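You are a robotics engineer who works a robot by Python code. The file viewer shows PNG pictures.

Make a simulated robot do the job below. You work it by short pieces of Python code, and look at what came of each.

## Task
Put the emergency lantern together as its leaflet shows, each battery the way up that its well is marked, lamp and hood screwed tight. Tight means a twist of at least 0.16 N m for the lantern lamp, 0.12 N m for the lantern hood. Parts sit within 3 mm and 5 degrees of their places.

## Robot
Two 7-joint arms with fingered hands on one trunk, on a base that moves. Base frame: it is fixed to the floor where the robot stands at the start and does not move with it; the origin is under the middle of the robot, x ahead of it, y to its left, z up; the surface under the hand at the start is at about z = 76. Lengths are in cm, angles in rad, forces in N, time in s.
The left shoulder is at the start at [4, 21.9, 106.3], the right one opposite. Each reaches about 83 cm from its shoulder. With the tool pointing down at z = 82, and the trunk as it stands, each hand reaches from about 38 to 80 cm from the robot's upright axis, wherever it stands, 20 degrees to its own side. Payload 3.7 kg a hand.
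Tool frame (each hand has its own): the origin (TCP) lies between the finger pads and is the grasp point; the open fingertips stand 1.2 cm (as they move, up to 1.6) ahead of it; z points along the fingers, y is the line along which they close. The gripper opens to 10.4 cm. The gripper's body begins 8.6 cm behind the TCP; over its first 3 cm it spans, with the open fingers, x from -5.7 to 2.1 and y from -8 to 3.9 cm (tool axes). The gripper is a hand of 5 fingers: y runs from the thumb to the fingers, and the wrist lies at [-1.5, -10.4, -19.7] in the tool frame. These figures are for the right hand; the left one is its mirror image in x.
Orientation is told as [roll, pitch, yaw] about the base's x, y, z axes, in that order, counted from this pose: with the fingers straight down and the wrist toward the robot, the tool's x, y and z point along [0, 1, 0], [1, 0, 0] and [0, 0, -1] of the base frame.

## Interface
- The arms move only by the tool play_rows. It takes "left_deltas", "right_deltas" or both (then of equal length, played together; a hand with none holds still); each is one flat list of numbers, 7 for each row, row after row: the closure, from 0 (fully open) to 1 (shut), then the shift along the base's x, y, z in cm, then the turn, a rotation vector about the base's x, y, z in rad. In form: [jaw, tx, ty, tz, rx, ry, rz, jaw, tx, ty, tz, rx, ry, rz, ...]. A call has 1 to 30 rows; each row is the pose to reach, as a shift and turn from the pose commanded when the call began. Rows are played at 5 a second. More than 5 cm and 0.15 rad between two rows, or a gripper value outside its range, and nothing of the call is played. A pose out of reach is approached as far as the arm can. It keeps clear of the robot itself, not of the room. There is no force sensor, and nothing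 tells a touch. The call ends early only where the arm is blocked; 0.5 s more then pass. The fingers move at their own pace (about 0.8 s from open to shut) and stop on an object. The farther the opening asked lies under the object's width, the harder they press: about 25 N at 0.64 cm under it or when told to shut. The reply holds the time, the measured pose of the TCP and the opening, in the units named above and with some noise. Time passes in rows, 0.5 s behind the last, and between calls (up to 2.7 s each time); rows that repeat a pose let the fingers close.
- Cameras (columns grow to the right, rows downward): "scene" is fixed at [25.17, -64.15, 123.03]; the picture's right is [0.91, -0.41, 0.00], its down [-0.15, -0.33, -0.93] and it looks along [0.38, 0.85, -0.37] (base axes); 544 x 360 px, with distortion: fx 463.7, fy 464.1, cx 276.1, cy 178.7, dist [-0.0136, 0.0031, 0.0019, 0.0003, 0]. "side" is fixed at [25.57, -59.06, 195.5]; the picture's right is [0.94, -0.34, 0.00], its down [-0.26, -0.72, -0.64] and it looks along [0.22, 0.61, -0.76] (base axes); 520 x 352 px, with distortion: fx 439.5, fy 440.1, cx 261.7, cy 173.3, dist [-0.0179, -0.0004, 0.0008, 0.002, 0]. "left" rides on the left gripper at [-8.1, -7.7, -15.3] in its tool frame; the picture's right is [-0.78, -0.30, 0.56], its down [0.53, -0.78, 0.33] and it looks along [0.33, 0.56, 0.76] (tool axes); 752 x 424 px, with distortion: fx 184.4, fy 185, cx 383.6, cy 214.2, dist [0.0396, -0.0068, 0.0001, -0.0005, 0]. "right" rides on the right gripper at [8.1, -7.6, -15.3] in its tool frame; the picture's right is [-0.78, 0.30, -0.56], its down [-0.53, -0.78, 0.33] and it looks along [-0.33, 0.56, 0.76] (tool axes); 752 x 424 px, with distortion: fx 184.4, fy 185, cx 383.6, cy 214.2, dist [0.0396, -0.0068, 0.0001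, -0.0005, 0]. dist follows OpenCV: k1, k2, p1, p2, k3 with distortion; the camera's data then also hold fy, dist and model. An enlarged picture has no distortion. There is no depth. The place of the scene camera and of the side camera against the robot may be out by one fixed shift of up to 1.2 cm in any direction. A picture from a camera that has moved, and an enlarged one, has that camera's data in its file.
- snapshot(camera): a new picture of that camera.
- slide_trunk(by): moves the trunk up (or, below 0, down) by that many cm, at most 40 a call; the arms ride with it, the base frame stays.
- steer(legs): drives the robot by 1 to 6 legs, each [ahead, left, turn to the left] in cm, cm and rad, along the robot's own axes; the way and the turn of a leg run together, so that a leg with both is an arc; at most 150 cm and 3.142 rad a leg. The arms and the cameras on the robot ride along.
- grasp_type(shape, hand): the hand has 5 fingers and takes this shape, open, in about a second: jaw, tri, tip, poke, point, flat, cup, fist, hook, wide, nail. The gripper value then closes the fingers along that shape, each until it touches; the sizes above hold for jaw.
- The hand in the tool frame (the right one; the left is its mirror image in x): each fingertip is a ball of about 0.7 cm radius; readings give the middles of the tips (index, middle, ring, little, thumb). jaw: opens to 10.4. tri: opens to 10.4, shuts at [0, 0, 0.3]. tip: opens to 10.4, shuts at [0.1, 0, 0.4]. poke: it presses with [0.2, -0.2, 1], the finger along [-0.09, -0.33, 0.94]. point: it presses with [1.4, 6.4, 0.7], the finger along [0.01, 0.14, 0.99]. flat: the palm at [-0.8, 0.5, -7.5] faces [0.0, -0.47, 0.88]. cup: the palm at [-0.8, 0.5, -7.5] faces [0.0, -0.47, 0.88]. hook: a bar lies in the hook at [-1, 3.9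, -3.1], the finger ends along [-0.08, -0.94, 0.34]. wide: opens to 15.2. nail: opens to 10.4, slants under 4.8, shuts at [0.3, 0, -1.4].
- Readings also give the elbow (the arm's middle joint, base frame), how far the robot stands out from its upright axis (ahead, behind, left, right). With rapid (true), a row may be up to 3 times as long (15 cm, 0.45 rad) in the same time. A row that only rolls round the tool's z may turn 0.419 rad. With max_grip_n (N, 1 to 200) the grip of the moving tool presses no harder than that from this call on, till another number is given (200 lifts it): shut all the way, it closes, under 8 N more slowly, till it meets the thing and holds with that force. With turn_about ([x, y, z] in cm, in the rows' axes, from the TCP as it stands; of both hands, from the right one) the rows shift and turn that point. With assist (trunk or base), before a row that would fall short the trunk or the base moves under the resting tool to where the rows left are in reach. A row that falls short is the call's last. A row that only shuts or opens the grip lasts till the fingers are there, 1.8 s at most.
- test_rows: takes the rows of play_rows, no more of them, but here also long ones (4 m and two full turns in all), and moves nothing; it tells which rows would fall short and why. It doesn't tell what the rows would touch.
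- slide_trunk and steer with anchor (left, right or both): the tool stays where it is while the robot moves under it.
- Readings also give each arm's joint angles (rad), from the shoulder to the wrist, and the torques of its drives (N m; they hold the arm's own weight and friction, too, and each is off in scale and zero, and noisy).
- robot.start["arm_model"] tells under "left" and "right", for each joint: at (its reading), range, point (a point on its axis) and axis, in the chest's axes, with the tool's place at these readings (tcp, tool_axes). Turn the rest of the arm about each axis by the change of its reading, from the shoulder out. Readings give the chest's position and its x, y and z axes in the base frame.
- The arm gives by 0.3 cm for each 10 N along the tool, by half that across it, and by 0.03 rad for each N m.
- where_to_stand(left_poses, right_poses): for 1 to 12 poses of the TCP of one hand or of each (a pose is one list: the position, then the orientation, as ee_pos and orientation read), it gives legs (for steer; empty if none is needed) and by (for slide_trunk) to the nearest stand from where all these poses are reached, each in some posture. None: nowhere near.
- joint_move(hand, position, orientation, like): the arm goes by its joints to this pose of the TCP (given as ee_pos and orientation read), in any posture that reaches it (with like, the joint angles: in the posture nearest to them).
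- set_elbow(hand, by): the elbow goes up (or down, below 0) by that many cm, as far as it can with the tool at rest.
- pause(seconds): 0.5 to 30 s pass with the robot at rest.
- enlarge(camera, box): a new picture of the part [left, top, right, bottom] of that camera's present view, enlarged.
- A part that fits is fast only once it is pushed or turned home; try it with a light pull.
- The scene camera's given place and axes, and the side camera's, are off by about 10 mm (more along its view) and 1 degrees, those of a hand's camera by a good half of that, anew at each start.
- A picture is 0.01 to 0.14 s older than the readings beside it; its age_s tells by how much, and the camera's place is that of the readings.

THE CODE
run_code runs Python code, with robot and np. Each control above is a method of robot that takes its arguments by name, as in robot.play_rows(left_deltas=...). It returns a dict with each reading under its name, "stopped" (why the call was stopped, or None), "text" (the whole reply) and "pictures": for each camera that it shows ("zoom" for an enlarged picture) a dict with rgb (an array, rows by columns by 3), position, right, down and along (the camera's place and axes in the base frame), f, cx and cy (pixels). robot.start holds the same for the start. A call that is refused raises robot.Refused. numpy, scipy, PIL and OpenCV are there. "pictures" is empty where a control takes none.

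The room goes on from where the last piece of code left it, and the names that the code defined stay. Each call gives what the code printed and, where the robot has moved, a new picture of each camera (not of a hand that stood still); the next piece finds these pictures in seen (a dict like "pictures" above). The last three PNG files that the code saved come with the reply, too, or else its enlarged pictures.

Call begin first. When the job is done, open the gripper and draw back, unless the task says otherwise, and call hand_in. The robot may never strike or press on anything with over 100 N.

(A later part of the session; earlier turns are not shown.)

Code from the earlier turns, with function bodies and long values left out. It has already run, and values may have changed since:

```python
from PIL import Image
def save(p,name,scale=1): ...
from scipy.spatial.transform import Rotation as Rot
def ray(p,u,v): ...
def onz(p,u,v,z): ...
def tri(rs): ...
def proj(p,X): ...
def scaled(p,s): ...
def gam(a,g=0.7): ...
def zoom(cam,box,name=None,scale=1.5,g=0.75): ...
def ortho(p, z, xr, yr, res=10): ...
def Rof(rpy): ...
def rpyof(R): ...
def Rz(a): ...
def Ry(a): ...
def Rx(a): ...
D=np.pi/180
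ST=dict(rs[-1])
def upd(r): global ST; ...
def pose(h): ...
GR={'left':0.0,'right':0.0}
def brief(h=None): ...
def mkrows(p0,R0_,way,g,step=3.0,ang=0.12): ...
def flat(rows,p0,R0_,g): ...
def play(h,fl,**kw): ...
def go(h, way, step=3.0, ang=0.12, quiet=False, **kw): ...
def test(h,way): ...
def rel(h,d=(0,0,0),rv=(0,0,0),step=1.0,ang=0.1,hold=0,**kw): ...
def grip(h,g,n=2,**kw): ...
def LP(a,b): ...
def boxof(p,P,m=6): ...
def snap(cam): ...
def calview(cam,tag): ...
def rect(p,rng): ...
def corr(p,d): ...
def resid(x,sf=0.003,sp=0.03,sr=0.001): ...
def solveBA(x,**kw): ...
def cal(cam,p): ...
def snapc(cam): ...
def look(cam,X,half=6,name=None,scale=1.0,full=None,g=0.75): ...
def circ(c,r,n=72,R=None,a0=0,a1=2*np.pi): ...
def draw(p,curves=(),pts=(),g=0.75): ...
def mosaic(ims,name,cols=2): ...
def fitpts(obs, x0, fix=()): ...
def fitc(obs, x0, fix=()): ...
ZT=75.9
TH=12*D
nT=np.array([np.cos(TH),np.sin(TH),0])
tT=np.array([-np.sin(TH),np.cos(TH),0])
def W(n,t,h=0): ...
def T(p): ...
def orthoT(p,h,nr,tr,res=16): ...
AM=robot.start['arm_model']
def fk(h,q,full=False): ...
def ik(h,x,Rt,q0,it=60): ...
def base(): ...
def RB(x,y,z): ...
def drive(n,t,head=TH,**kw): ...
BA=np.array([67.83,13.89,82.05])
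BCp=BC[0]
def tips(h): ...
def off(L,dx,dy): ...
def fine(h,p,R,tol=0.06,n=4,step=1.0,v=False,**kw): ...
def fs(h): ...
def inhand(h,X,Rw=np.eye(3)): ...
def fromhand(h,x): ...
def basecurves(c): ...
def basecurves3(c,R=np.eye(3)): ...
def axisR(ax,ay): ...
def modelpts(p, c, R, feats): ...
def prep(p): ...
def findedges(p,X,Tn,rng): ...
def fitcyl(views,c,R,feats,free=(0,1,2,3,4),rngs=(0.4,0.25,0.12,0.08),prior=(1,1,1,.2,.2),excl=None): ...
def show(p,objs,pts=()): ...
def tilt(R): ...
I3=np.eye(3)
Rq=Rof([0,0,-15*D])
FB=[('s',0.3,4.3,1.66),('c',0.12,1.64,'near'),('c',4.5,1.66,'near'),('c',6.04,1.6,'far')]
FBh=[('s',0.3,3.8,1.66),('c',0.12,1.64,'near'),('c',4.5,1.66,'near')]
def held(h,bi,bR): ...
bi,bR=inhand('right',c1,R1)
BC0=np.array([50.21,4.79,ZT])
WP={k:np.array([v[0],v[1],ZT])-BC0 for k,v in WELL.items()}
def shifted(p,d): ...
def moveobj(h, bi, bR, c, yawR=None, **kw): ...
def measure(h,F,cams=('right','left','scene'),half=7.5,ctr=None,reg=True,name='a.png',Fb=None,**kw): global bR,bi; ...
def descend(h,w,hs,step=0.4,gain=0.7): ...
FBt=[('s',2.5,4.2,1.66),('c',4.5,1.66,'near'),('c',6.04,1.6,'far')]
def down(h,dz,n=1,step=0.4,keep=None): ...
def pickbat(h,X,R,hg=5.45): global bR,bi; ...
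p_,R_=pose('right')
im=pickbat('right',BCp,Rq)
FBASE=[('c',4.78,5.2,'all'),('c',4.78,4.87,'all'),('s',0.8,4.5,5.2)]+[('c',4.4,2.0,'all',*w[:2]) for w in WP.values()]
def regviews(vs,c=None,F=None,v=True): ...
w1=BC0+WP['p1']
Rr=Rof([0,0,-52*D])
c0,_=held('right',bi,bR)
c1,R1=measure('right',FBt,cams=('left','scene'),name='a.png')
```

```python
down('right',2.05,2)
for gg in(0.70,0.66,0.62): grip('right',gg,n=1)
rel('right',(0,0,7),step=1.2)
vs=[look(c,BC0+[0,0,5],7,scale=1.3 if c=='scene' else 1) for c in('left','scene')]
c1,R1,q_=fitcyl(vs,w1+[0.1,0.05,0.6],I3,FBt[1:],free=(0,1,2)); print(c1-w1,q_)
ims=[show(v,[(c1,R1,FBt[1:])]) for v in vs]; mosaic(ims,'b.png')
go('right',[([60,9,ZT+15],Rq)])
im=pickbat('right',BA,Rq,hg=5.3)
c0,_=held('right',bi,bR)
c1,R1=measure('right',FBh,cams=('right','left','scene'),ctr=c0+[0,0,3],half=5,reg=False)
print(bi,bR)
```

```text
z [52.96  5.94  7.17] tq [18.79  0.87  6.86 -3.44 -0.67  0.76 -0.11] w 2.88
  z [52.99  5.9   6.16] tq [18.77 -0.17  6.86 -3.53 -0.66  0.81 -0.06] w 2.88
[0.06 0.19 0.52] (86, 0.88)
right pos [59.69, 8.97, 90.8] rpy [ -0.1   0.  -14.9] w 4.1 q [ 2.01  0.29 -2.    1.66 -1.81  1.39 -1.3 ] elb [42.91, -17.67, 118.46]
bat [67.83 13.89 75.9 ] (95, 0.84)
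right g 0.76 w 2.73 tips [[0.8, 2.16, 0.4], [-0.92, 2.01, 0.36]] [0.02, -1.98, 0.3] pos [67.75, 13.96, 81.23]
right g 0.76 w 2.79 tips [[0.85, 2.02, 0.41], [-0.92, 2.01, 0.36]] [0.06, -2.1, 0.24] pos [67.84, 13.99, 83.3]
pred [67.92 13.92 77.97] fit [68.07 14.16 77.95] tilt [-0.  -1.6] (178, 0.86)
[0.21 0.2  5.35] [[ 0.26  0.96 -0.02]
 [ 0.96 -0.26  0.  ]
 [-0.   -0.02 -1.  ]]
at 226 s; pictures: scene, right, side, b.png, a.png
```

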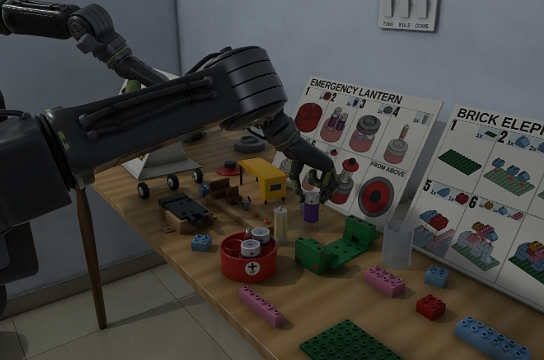

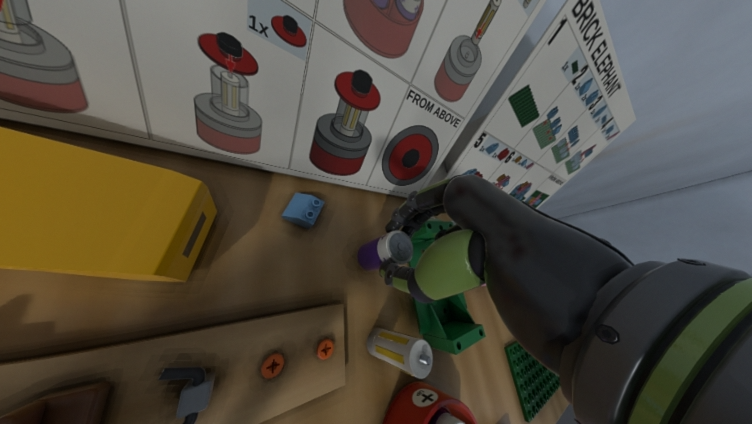

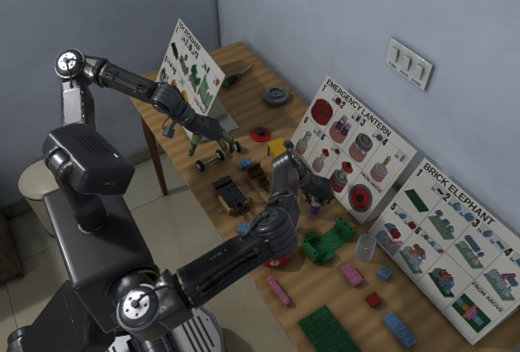

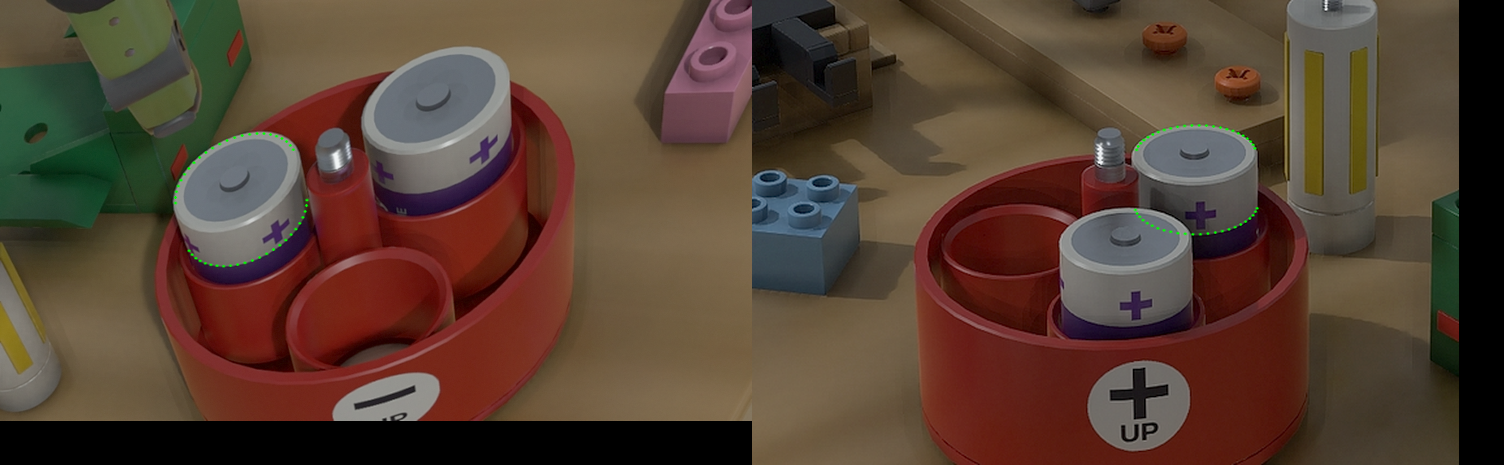

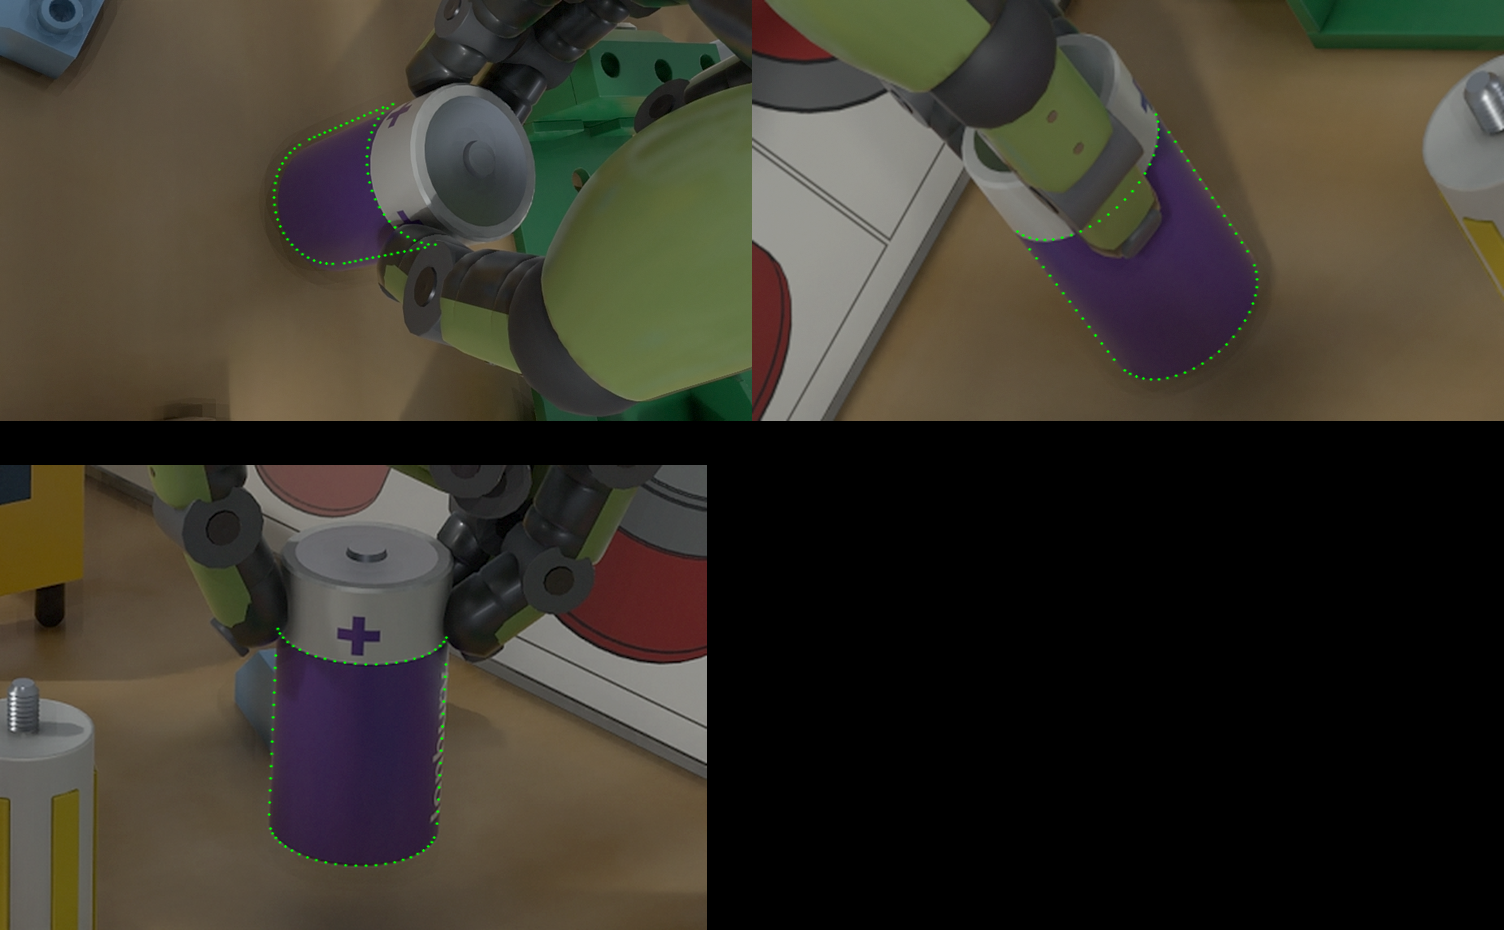

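```python
print(seen.keys())
def Rzy(z,y):
    z=np.array(z,float);z/=np.linalg.norm(z); y=np.array(y,float);y=y-z*(y@z);y/=np.linalg.norm(y); return np.stack([np.cross(y,z),y,z],1)
UP=np.array([0,0,1.])
c0,_=held('right',bi,bR); pr_,_=pose('right')
r=upd(robot.grasp_type(shape='tri',hand='left')); GR['left']=0.0
for t_,a_ in[(-20,0),(-20,-15),(-14,-15),(-14,0)]:
    ax=np.cos(a_*D)*tT-np.sin(a_*D)*nT; fw=np.cross(ax,UP)
    RR=Rzy(ax,fw); RL=Rzy(-ax,fw); H=W(52,t_,18)
    print(t_,a_)
    print(test('right',[(pr_+[0,0,10],Rq),(H,Rq),(H,RR)]).split('\n')[0])
    print(test('left',[(H+ax*18,RL),(H+ax*4.7,RL),(H+ax*14,RL),(BC0+WP['m']+[0,0,16],Rof([0,0,46*D])),(BC0+WP['m']+[0,0,6],Rof([0,0,46*D]))]).split('\n')[0])
```

```text
dict_keys(['scene', 'right', 'left', 'side'])
-20 0
every row is in reach
left hand would fall short: row 3, 4, 5, 6, 7, 8, 9 (row 3: joint 1, 2 at its end (1 is at the shoulder); short by 2.8 cm and 0.192 rad; another posture of the arm reaches the last pose; with assist the robot looks for a place from which the rows are in reach)
-20 -15
every row is in reach
left hand would fall short: row 2, 3, 4, 5, 6, 7, 8 (row 2: joint 1, 5 at its end (1 is at the shoulder); short by 10.3 cm and 0.593 rad; another posture of the arm reaches the last pose; with assist the robot looks for a place from which the rows are in reach)
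-14 -15
every row is in reach
left hand would fall short: row 2, 3, 4, 5, 6, 7, 8 (row 2: joint 1, 5 at its end (1 is at the shoulder); short by 8.3 cm and 0.593 rad; another posture of the arm reaches the last pose; with assist the robot looks for a place from which the rows are in reach)
-14 0
every row is in reach
left hand would fall short: row 4, 5, 6, 7, 8, 9 (row 4: joint 1, 2 at its end (1 is at the shoulder); short by 13.4 cm and 0.017 rad; another posture of the arm reaches the last pose; with assist the robot looks for a place from which the rows are in reach)
at 227 s; pictures: scene, side
```

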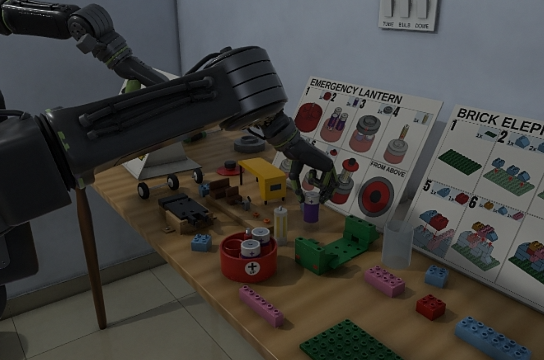

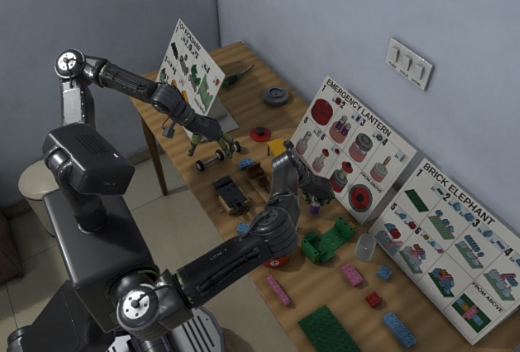

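```python
def chest():
    return np.array(ST['chest position']),np.array(ST['chest axes']).T
def tochest(p,R): c,A=chest(); return A.T@(np.array(p)-c),A.T@R
qr_=np.array([2.1,0.87,-1.7,2.2,-1.65,1.45,-1.8]); ql_=qr_*[1,1,-1,1,-1,-1,-1]
print(fk('right',qr_),fk('left',ql_)); print(ST['chest axes'],chest())
pl_=W(44,22,30); Rl=Rof([0,0,TH])
q,ok=ik('left',*tochest(pl_,Rl),ql_); print(q,ok,ST['left_joint angles'])
q0=np.array(ST['left_joint angles']); c,A=chest()
for s in np.linspace(0,1,6):
    x,R,Pj,Aj=fk('left',q0+(q-q0)*s,True); print(s,T(c+A@x),T(c+A@Pj[3]),T(c+A@Pj[5]))
```

```text
(array([ 40.44, -15.41,  -8.14]), array([[-0.  ,  0.99, -0.11],
       [ 1.  ,  0.  ,  0.02],
       [ 0.02, -0.11, -0.99]])) (array([-19.82,  48.47,   6.53]), array([[ 0.69, -0.24, -0.68],
       [-0.29,  0.77, -0.57],
       [ 0.66,  0.59,  0.47]]))
[[0.9783, 0.2071, -0.002], [-0.2071, 0.9783, -0.0014], [0.0016, 0.0018, 1.0]] (array([  5.54,   4.64, 106.09]), array([[ 0.98, -0.21,  0.  ],
       [ 0.21,  0.98,  0.  ],
       [-0.  , -0.  ,  1.  ]]))
[ 2.93 -0.36  2.53  2.08  1.15  0.99  1.96] False [-0.541, 2.059, 0.857, 2.278, 1.71, -0.918, 0.576]
0.0 [45.03 21.72 22.24] [19.86 52.36 43.5 ] [36.93 28.53 41.95]
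0.2 [30.87 25.57 64.65] [10.8  56.78 32.36] [16.29 40.09 55.87]
0.4 [-13.56  44.96  59.31] [20.07 54.12 21.79] [-1.04 51.75 42.06]
0.6000000000000001 [-11.52  58.15  14.18] [35.31 44.7  28.89] [ 9.17 56.45 22.53]
0.8 [30.27 49.42  4.47] [35.76 30.51 48.55] [32.38 49.86 26.74]
1.0 [46.82 27.49 28.76] [18.38 14.88 59.28] [38.19 33.66 48.46]
at 227 s; pictures: none, as the robot has not moved
```

```python
import itertools
xr,Rr_=fk('right',qr_); M=np.diag([1,-1,1.]); xt=M@xr; Rt=M@Rr_@np.diag([-1,1,1.])
sol=[]
rg=np.random.default_rng(0); lo,hi=np.array(AM['left']['range']).T
for i in range(60):
    q,ok=ik('left',xt,Rt,lo+(hi-lo)*rg.random(7))
    if ok: x,R,Pj,Aj=fk('left',q,True); sol.append(np.r_[q,Pj[3]])
sol=np.array(sol); er=M@fk('right',qr_,True)[2][3]; print(er)
print(sol[np.argsort(np.linalg.norm(sol[:,7:]-er,axis=1))][:16])
```

```text
[23.04 45.14 10.84]
[[-1.11  2.25  1.52  2.2   1.47 -1.49  1.33 23.22 45.11  9.59]
 [ 2.24  0.87 -1.86  2.2   1.53 -1.35  1.34 21.54 44.67 13.24]
 [ 2.35  0.84 -1.99  2.2   1.56 -1.27  1.34 20.53 44.12 15.33]
 [ 2.45  0.81 -2.11  2.2   1.6  -1.18  1.34 19.53 43.38 17.33]
 [ 2.49  0.79 -2.16  2.2  -1.53  1.15 -1.81 19.14 43.02 18.11]
 [ 1.59  0.83 -1.11  2.2  -1.81  1.8  -1.87 26.64 43.9   1.43]
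 [-0.56  2.4   0.87  2.2   1.66 -1.06  1.33 18.02 41.87 20.23]
 [ 1.53  0.81 -1.04  2.2   1.31 -1.85  1.26 27.09 43.47  0.25]
 [ 1.51  0.8  -1.02  2.2   1.3  -1.86  1.26 27.23 43.32 -0.13]
 [ 2.61  0.72 -2.31  2.2  -1.47  1.03 -1.82 17.66 41.43 20.9 ]
 [ 2.62  0.72 -2.32  2.2   1.67 -1.02  1.32 17.6  41.35 21.01]
 [ 2.67  0.67 -2.39  2.2  -1.44  0.96 -1.83 16.86 40.36 22.34]
 [ 1.43  0.76 -0.91  2.2  -1.88  1.94 -1.91 27.97 42.38 -2.11]
 [ 1.41  0.75 -0.9   2.2   1.25 -1.95  1.23 28.06 42.24 -2.39]
 [ 1.41  0.75 -0.89  2.2   1.25 -1.96  1.23 28.1  42.18 -2.49]
 [ 1.4   0.75 -0.88  2.2   1.25 -1.96  1.22 28.16 42.09 -2.65]]
at 227 s; pictures: none, as the robot has not moved
```

```python
ql_=np.array([2.15,0.9,-1.75,2.2,1.5,-1.4,1.34]); pl_=W(44,22,30); Rl=Rof([0,0,0])
q,ok=ik('left',*tochest(pl_,Rl),ql_); print(q,ok)
for s in np.linspace(0,1,9):
    x,R,Pj,Aj=fk('left',q0+(q-q0)*s,True); print(s,T(c+A@x),T(c+A@Pj[3]),T(c+A@Pj[5]))
print(T(pose('right')[0]),T(ST['right_elbow']))
```

```text
[ 2.31  1.06 -1.63  2.22  1.68 -1.45  0.99] True
0.0 [45.03 21.72 22.24] [19.86 52.36 43.5 ] [36.93 28.53 41.95]
0.125 [45.23 28.1  24.31] [14.31 54.34 42.  ] [35.17 33.73 43.48]
0.25 [44.62 31.71 25.21] [10.94 55.77 38.45] [33.51 37.74 43.67]
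0.375 [44.26 32.32 25.33] [10.37 56.6  34.27] [32.84 39.86 43.02]
0.5 [44.39 30.43 25.49] [12.41 56.77 31.01] [33.37 39.79 42.57]
0.625 [44.58 27.12 26.15] [16.15 56.31 29.92] [34.54 37.65 43.15]
0.75 [44.48 23.78 27.19] [20.17 55.27 31.59] [35.38 33.98 44.9 ]
0.875 [44.18 21.74 28.4 ] [22.95 53.71 35.85] [35.24 29.65 47.32]
1.0 [44. 22. 30.] [23.23 51.74 41.79] [34.09 25.64 49.72]
[69.26 -0.39  7.39] [ 41.61 -18.74  35.85]
at 227 s; pictures: none, as the robot has not moved
```

```python
go('left',[(W(42,22,30),pose('left')[1])])
r=upd(robot.joint_move(hand='left',position=[float(x) for x in W(42,22,30)],orientation=[0,0,0],like=[float(x) for x in q])); print(r['stopped']); brief('left')
grip('right',0.80,n=2,max_grip_n=22); fs('right')
pr_,_=pose('right')
go('right',[(pr_+[0,0,10],Rq),(W(54,-18,18),Rq)],step=1.5); fs('right')
for t_,a_ in[(-20,0),(-14,0),(-14,10)]:
    ax=np.cos(a_*D)*tT-np.sin(a_*D)*nT; fw=np.cross(ax,UP)
    RR=Rzy(ax,fw); RL=Rzy(-ax,fw); H=W(52,t_,18)
    print(t_,a_)
    print(test('right',[(H,Rq),(H,RR)]).split('\n')[0])
    print(test('left',[(H+ax*22+[0,0,3],RL),(H+ax*4.7,RL),(H+ax*14,RL),(BC0+WP['m']+[0,0,16],Rof([0,0,46*D])),(BC0+WP['m']+[0,0,6],Rof([0,0,46*D]))]).split('\n')[0])
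```

```text
left pos [36.48, 30.34, 106.03] rpy [  0.   -0.1 -20.1] w 10.23 q [-0.35  2.07  0.96  2.21  1.98 -1.11  0.5 ] elb [5.82, 54.59, 121.28]
None
left pos [36.5, 30.19, 105.82] rpy [-0.2  0.1  0.1] w 10.23 q [ 2.27  1.07 -1.54  2.29  1.69 -1.5   1.05] elb [11.71, 55.45, 117.28]
right g 0.8 w 2.49 tips [[0.85, 2.02, 0.41], [-0.92, 2.12, 0.42]] [0.08, -2.05, 0.33] pos [67.83, 14.01, 83.29]
right pos [56.59, -6.61, 93.92] rpy [ -0.3  -0.1 -15.1] w 2.48 q [ 2.2   0.78 -2.08  2.06 -1.86  1.41 -1.42] elb [37.35, -32.79, 119.18]
right g 0.8 w 2.48 tips [[0.85, 2.02, 0.41], [-0.92, 2.12, 0.42]] [-0.02, -2.0, 0.28] pos [56.59, -6.61, 93.92]
-20 0
every row is in reach
every row is in reach
-14 0
every row is in reach
every row is in reach
-14 10
every row is in reach
every row is in reach
at 241 s; pictures: scene, right, left, side
```

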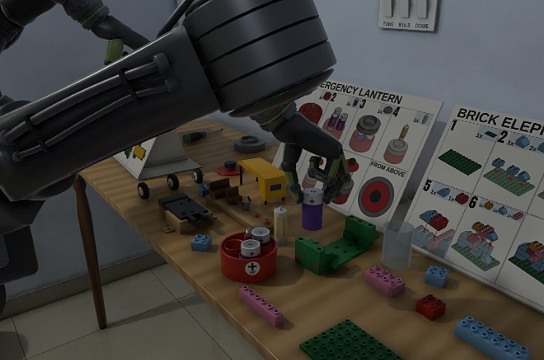

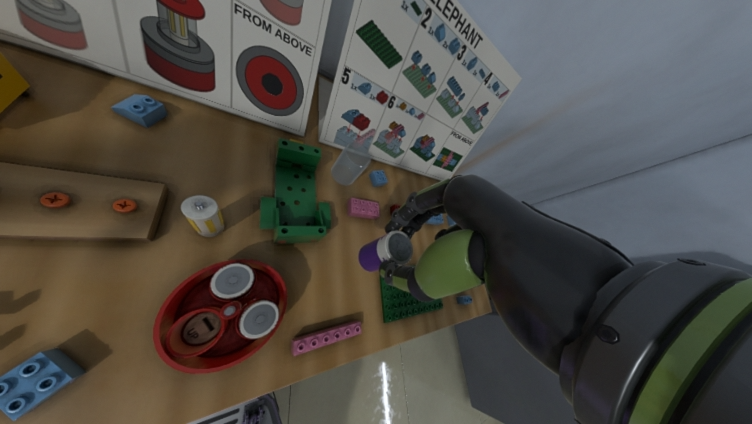

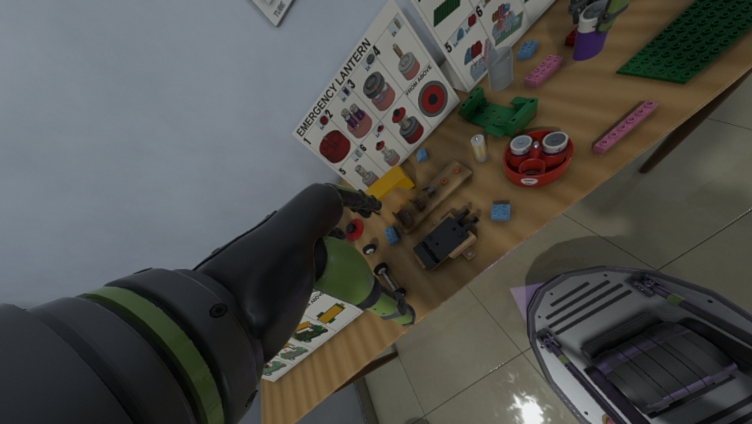

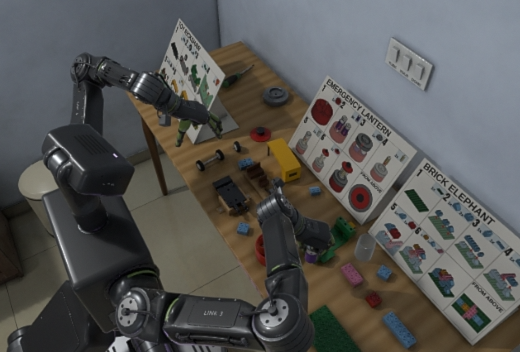

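```python
ax=tT.copy(); RR=Rzy(ax,nT); RL=Rzy(-ax,nT); H=W(52,-19,19)
def slerp(Ra,Rb,s): return Rot.from_rotvec(s*Rot.from_matrix(Rb@Ra.T).as_rotvec()).as_matrix()@Ra
def selfcheck(h,F):
    c0,R0h=held(h,bi,bR); v=look(h,c0+3*R0h[:,2],5); c1,R1,q_=fitcyl([v],c0,R0h,F,free=(0,1,2),prior=(.3,.3,.3,1,1)); print('slip',pose(h)[1].T@(c1-c0),q_)
    return show(v,[(c0,R0h,F)])
ims=[selfcheck('right',FB)]
go('right',[(H,slerp(Rq,RR,0.5))],ang=0.08); fs('right'); ims.append(selfcheck('right',FB))
mosaic(ims,'a.png')
```

```text
slip [-0.4   0.09  0.25] (74, 0.8)
right pos [54.76, -7.63, 94.71] rpy [45.   5.5 -1.5] w 2.47 q [ 2.04  1.41 -1.99  2.17 -1.71  0.68 -1.74] elb [26.44, -45.18, 108.5]
right g 0.8 w 2.47 tips [[0.85, 2.02, 0.41], [-0.92, 2.12, 0.42]] [-0.02, -2.0, 0.28] pos [54.76, -7.63, 94.71]
slip [-0.48 -0.04  0.23] (63, 0.75)
at 244 s; pictures: scene, right, side, a.png
```

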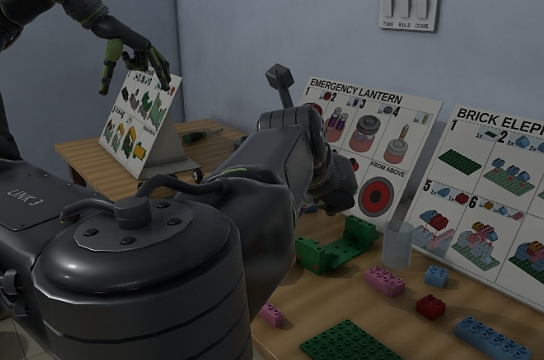

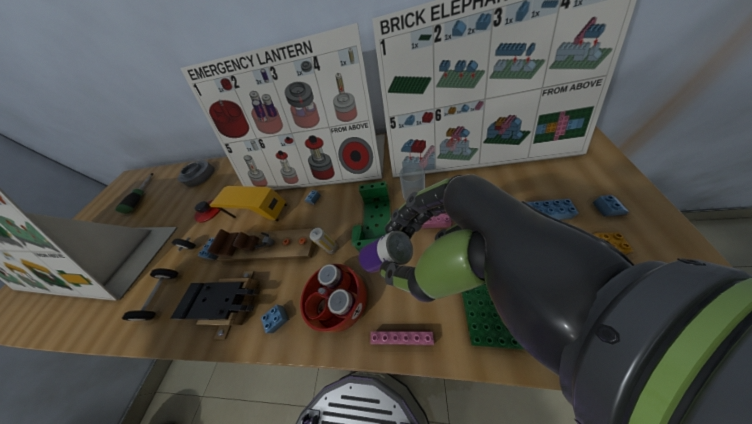

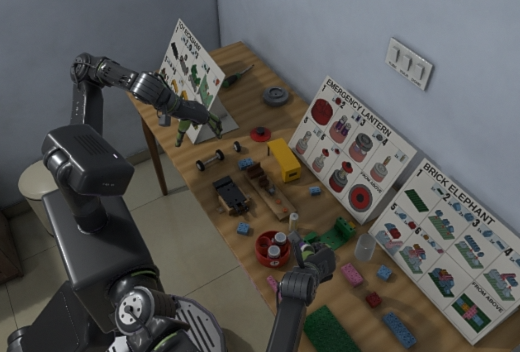

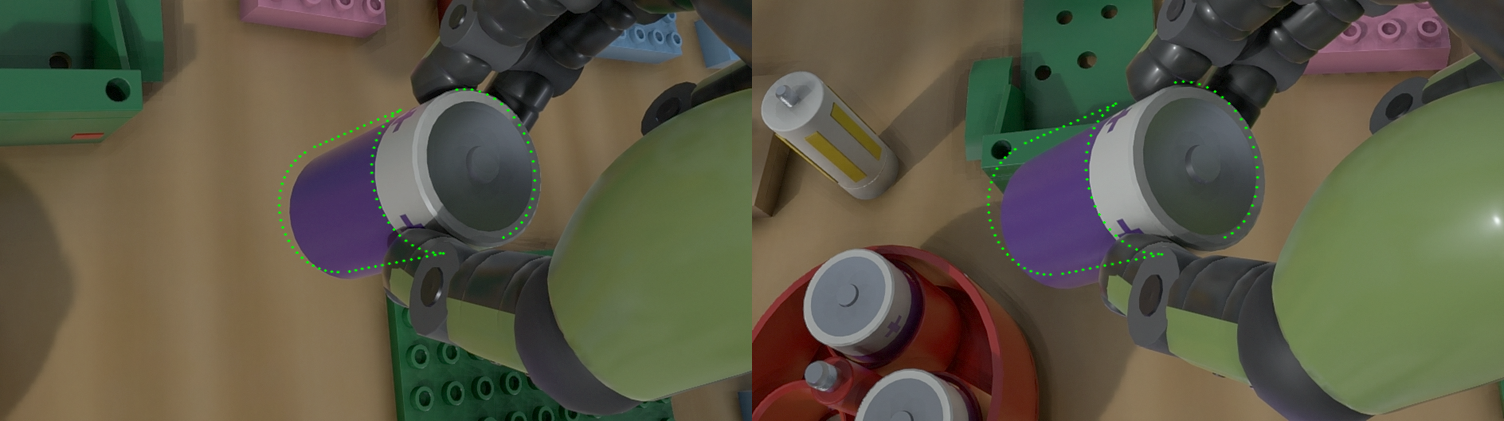

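```python
grip('left',0.5)
go('left',[(H+ax*26+[0,0,5],slerp(pose('left')[1],RL,0.7)),(H+ax*16,RL)])
go('right',[(H,RR)],ang=0.08); fs('right')
c0,R0h=held('right',bi,bR)
vs=[look(c,c0+3*R0h[:,2],6.5) for c in('right','left','side','scene')]
mosaic([show(v,[(c0,R0h,FB)]) for v in vs],'a.png')
```

```text
left pos [51.58, 8.04, 95.09] rpy [-89.8  -0.2  12.1] w 5.19 q [ 0.75  0.64 -1.05  2.06  0.17 -0.35  2.36] elb [19.39, 47.8, 87.67]
right pos [54.85, -7.81, 94.96] rpy [90.1 -0.1 11.9] w 2.52 q [ 0.1   0.64  0.22  1.87 -1.24  0.99 -2.57] elb [22.15, -34.12, 81.45]
right g 0.8 w 2.52 tips [[0.85, 2.02, 0.41], [-0.84, 2.05, 0.39]] [-0.02, -2.0, 0.28] pos [54.85, -7.81, 94.96]
at 256 s; pictures: scene, right, left, side, a.png
```

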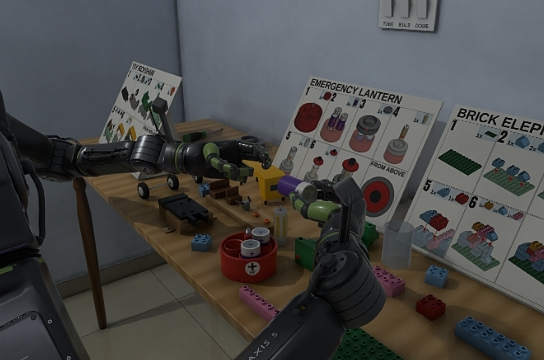

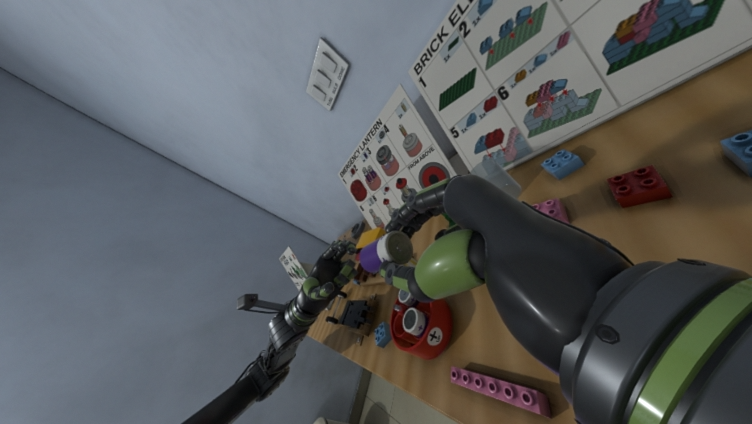

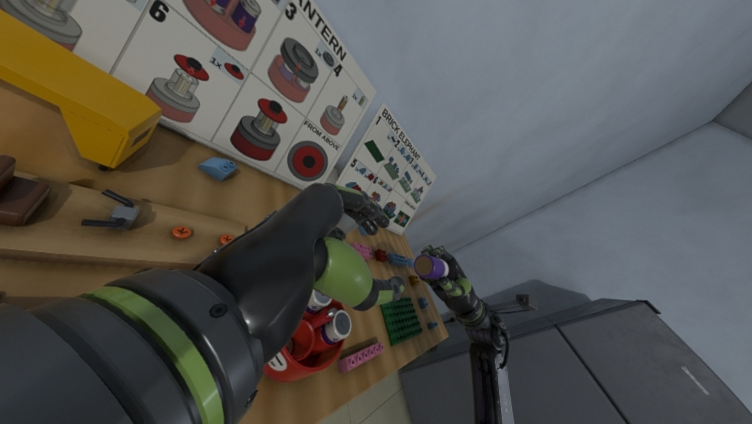

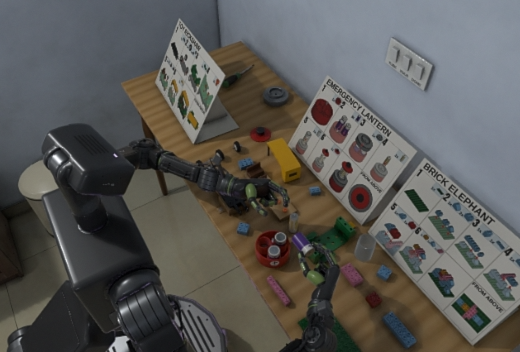

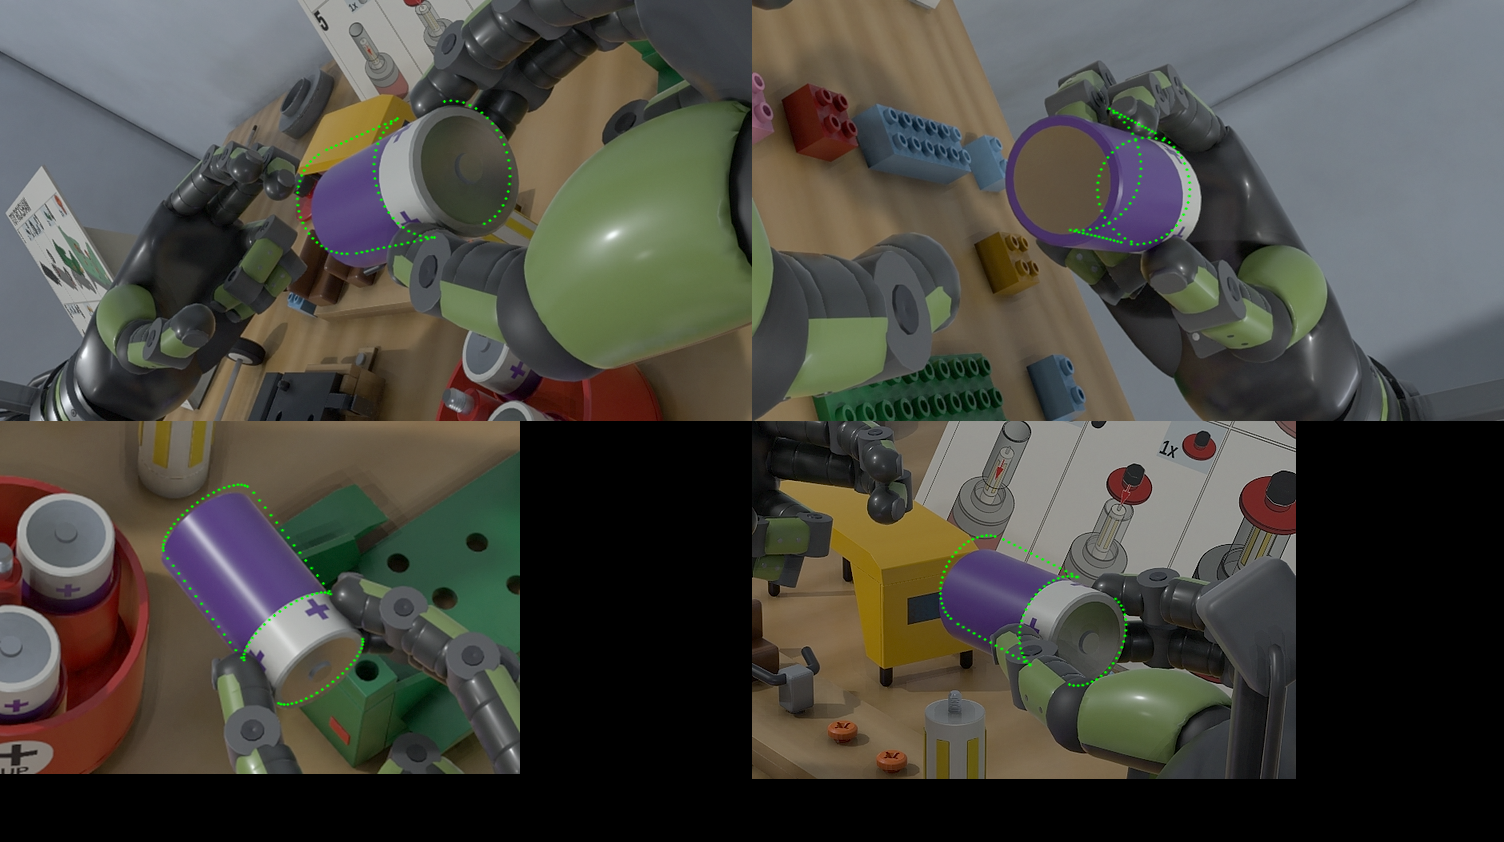

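```python
def fitany(vs,c0,R0h,F,**kw):
    # fitcyl for a lying object: tilt axes taken in the object's frame
    Mw=R0h.T; vv=[]
    for p in vs:
        q=dict(p); q['position']=Mw@(np.array(p['position'])-c0)
        for k in('right','down','along'): q[k]=Mw@np.array(p[k])
        vv.append(q)
    c1,R1,q_=fitcyl(vv,np.zeros(3),I3,F,**kw); return c0+R0h@c1,R0h@R1,q_
FBl=[('s',0.3,4.0,1.66),('c',0.1,1.64,'all'),('c',4.5,1.66,'near')]
Fm={'right':FB,'side':FB,'scene':FB,'left':FBl}
c1,R1,q_=fitany(vs,c0+[0,0,-0.35],Rot.from_rotvec(-3.5*D*nT).as_matrix()@R0h,Fm,rngs=(0.5,0.3,0.2,0.1)); print(c0,c1,R1[:,2],q_)
c2,R2,q_=fitany(vs[1:2],c1,R1,Fm,free=(0,1),rngs=(0.3,0.2,0.1)); print(c2,q_)
ims=[show(v,[(c1,R1,Fm)]) for v in vs]
bi,bR=inhand('right',c1,R1)
RL2=Rzy(R1[:,2],nT); tl=c2+R1[:,2]*0.65-0.06*RL2[:,1]
print(tl,rpyof(RL2)/D)
fine('left',tl-RL2[:,2]*3.0,RL2,step=1.5,n=3); fs('left')
c0,R0h=held('right',bi,bR)
v=look('left',c0+2*R0h[:,2],5); c2,R2,q_=fitany([v],c0,R0h,Fm,free=(0,1),rngs=(0.3,0.2,0.1)); print(c0,c2,q_,inhand('left',c2)[0])
ims+=[show(v,[(c2,R2,Fm)],tips('left')),show(look('side',c0,6),[(c0,R0h,Fm)],tips('left'))]
mosaic(ims,'a.png')
```

```text
[53.94 -2.54 95.18] [53.84 -2.58 94.56] [ 0.22 -0.97  0.07] (373, 0.66)
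[53.79 -2.59 94.54] (100, 0.82)
[53.88 -3.23 94.58] [-94.04   0.07  13.03]
left g 0.5 w 5.19 tips [[-0.86, 3.27, 0.39], [0.78, 3.35, 0.49]] [-0.03, -3.47, 0.35] pos [53.14, -0.35, 94.16]
[53.85 -2.6  94.54] [53.81 -2.61 94.51] (100, 0.85) [-0.18  0.15  2.37]
at 258 s; pictures: scene, left, side, a.png
```

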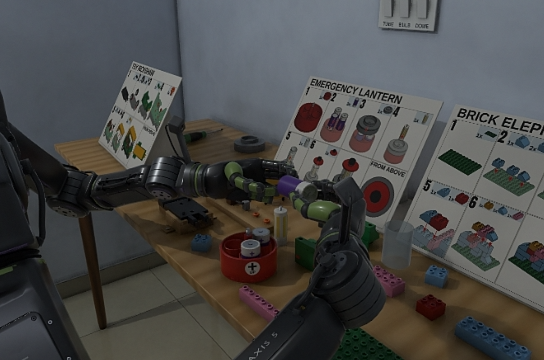

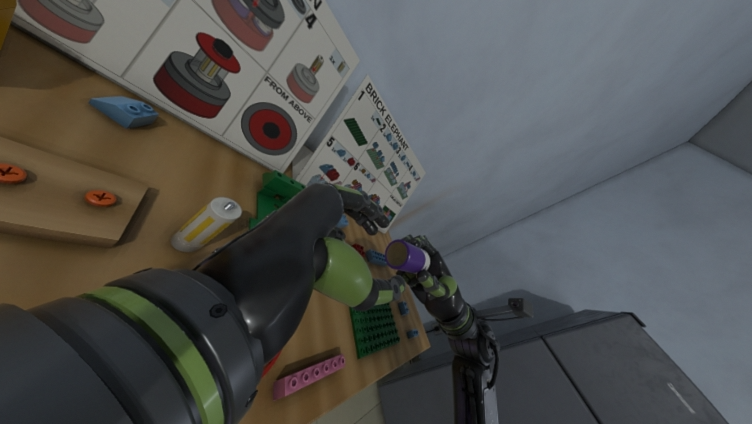

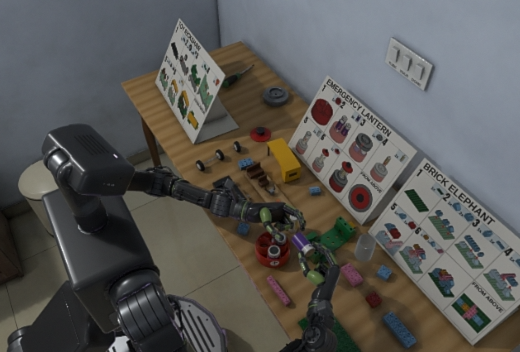

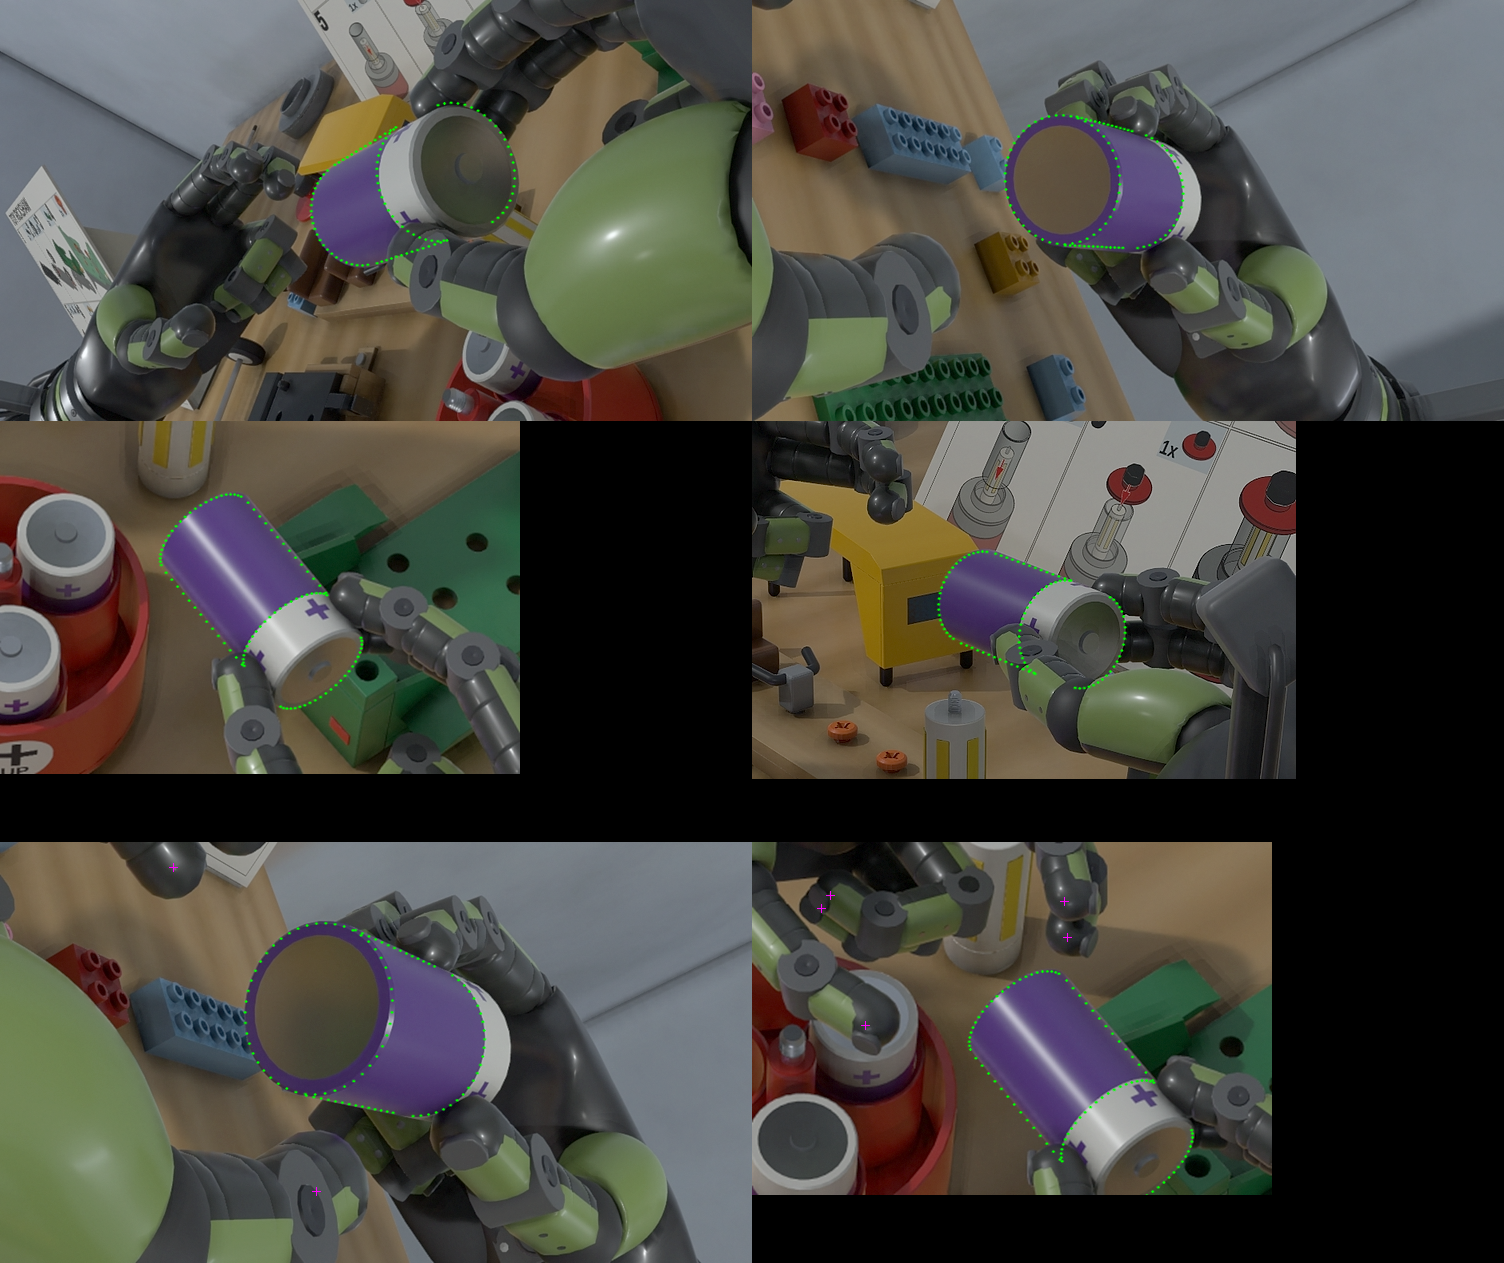

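```python
tl=c2+RL2[:,2]*0.72-0.06*RL2[:,1]
fine('left',tl,RL2,step=0.8,n=4,v=True)
v=look('left',c2+2*R2[:,2],5); c3,R3,q_=fitany([v],c2,R2,Fm,free=(0,1),rngs=(0.3,0.2,0.1)); print(c3,q_,inhand('left',c3)[0])
for gg in(0.6,0.66,0.70): grip('left',gg,n=2); fs('left')
grip('left',0.75,n=2,max_grip_n=22); fs('left')
grip('left',0.80,n=3,max_grip_n=22); fs('left'); fs('right')
ims=[show(look(c,c3+3*R3[:,2],6),[(c3,R3,Fm)],list(tips('left'))+list(tips('right'))) for c in('left','right','side','scene')]
mosaic(ims,'a.png')
```

```text
err [-0.78  2.97 -0.4 ] [ 1.2 -2.5  0.4]
  err [0.02 0.06 0.14] [ 1.2 -2.5  2.4]
  err [0.05 0.02 0.12] [ 1.2 -2.5  2.4]
  err [-0.02 -0.01 -0.06] [-3.9 10.7  1.4]
  end [ 0.13 -0.05  0.03]
[53.8 -2.6 94.6] (100, 0.84) [-0.07 -0.06 -0.8 ]
left g 0.6 w 4.15 tips [[-0.89, 2.79, 0.35], [0.84, 2.72, 0.41]] [-0.01, -2.9, 0.28] pos [54.05, -3.37, 94.59]
left g 0.66 w 3.43 tips [[-0.85, 2.49, 0.54], [0.73, 2.38, 0.4]] [-0.05, -2.61, 0.32] pos [54.05, -3.37, 94.58]
left g 0.7 w 3.14 tips [[-0.75, 2.04, 0.42], [0.91, 2.1, 0.29]] [0.01, -2.19, 0.23] pos [54.03, -3.38, 94.59]
left g 0.75 w 2.8 tips [[-0.91, 2.03, 0.39], [0.93, 1.95, 0.4]] [-0.02, -2.12, 0.21] pos [54.05, -3.36, 94.59]
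left g 0.8 w 2.56 tips [[-0.79, 1.98, 0.38], [0.93, 1.95, 0.4]] [0.02, -2.12, 0.24] pos [54.04, -3.35, 94.59]
right g 0.8 w 2.47 tips [[0.85, 2.02, 0.41], [-0.96, 2.09, 0.39]] [0.04, -1.95, 0.23] pos [54.87, -7.85, 94.95]
at 266 s; pictures: scene, left, side, a.png
```

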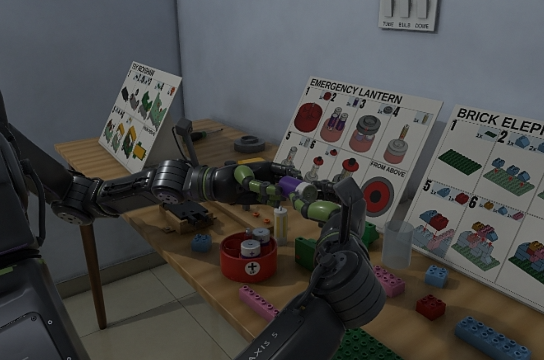

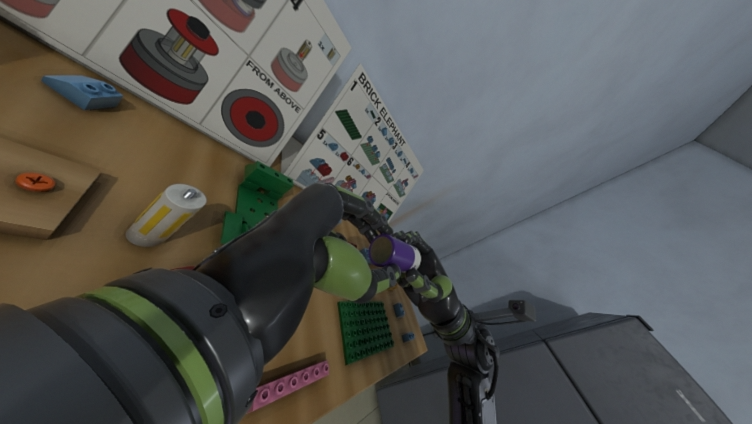

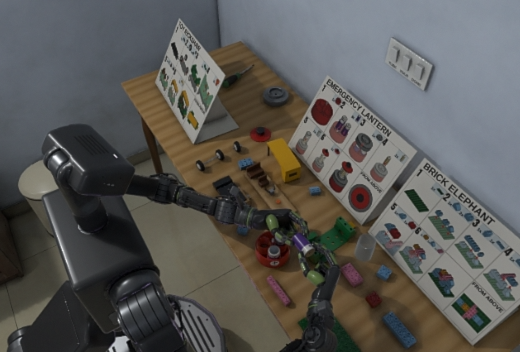

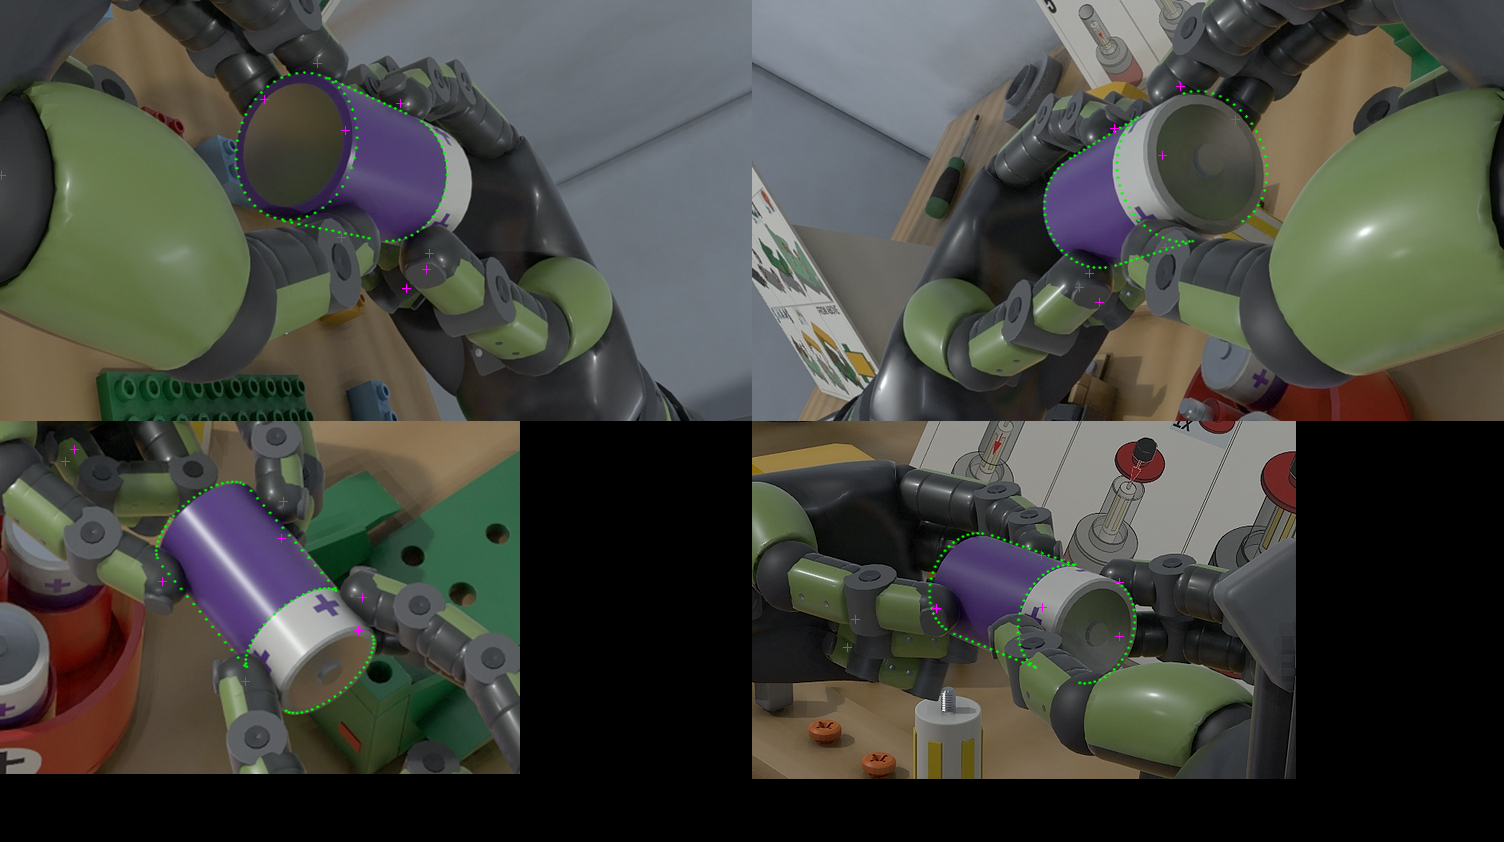

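```python
# flipped model: origin at the plus end's rim plane, z towards the minus end
Rf=R3@np.diag([1,-1,-1.]); cf=c3+R3[:,2]*6.05
bi,bR=inhand('left',cf,Rf)
FF=[('s',1.8,4.0,1.66),('c',0.08,1.64,'near'),('c',1.55,1.66,'near'),('c',5.95,1.64,'far')]
for gg in(0.74,0.69,0.64): grip('right',gg,n=2)
fs('left'); ims=[selfcheck('left',FF)]
grip('right',0.55); rel('right',-RR[:,2]*6,step=1.0); fs('left'); ims.append(selfcheck('left',FF))
mosaic(ims,'a.png')
```

```text
left g 0.8 w 2.55 tips [[-0.9, 2.01, 0.35], [0.93, 1.95, 0.4]] [0.14, -2.06, 0.35] pos [54.05, -3.37, 94.56]
slip [0.22 0.14 0.27] (84, 0.83)
left g 0.8 w 2.55 tips [[-0.9, 2.01, 0.35], [0.93, 1.95, 0.4]] [-0.01, -2.04, 0.32] pos [54.05, -3.37, 94.56]
slip [0.21 0.1  0.24] (82, 0.89)
at 271 s; pictures: scene, right, side, a.png
```

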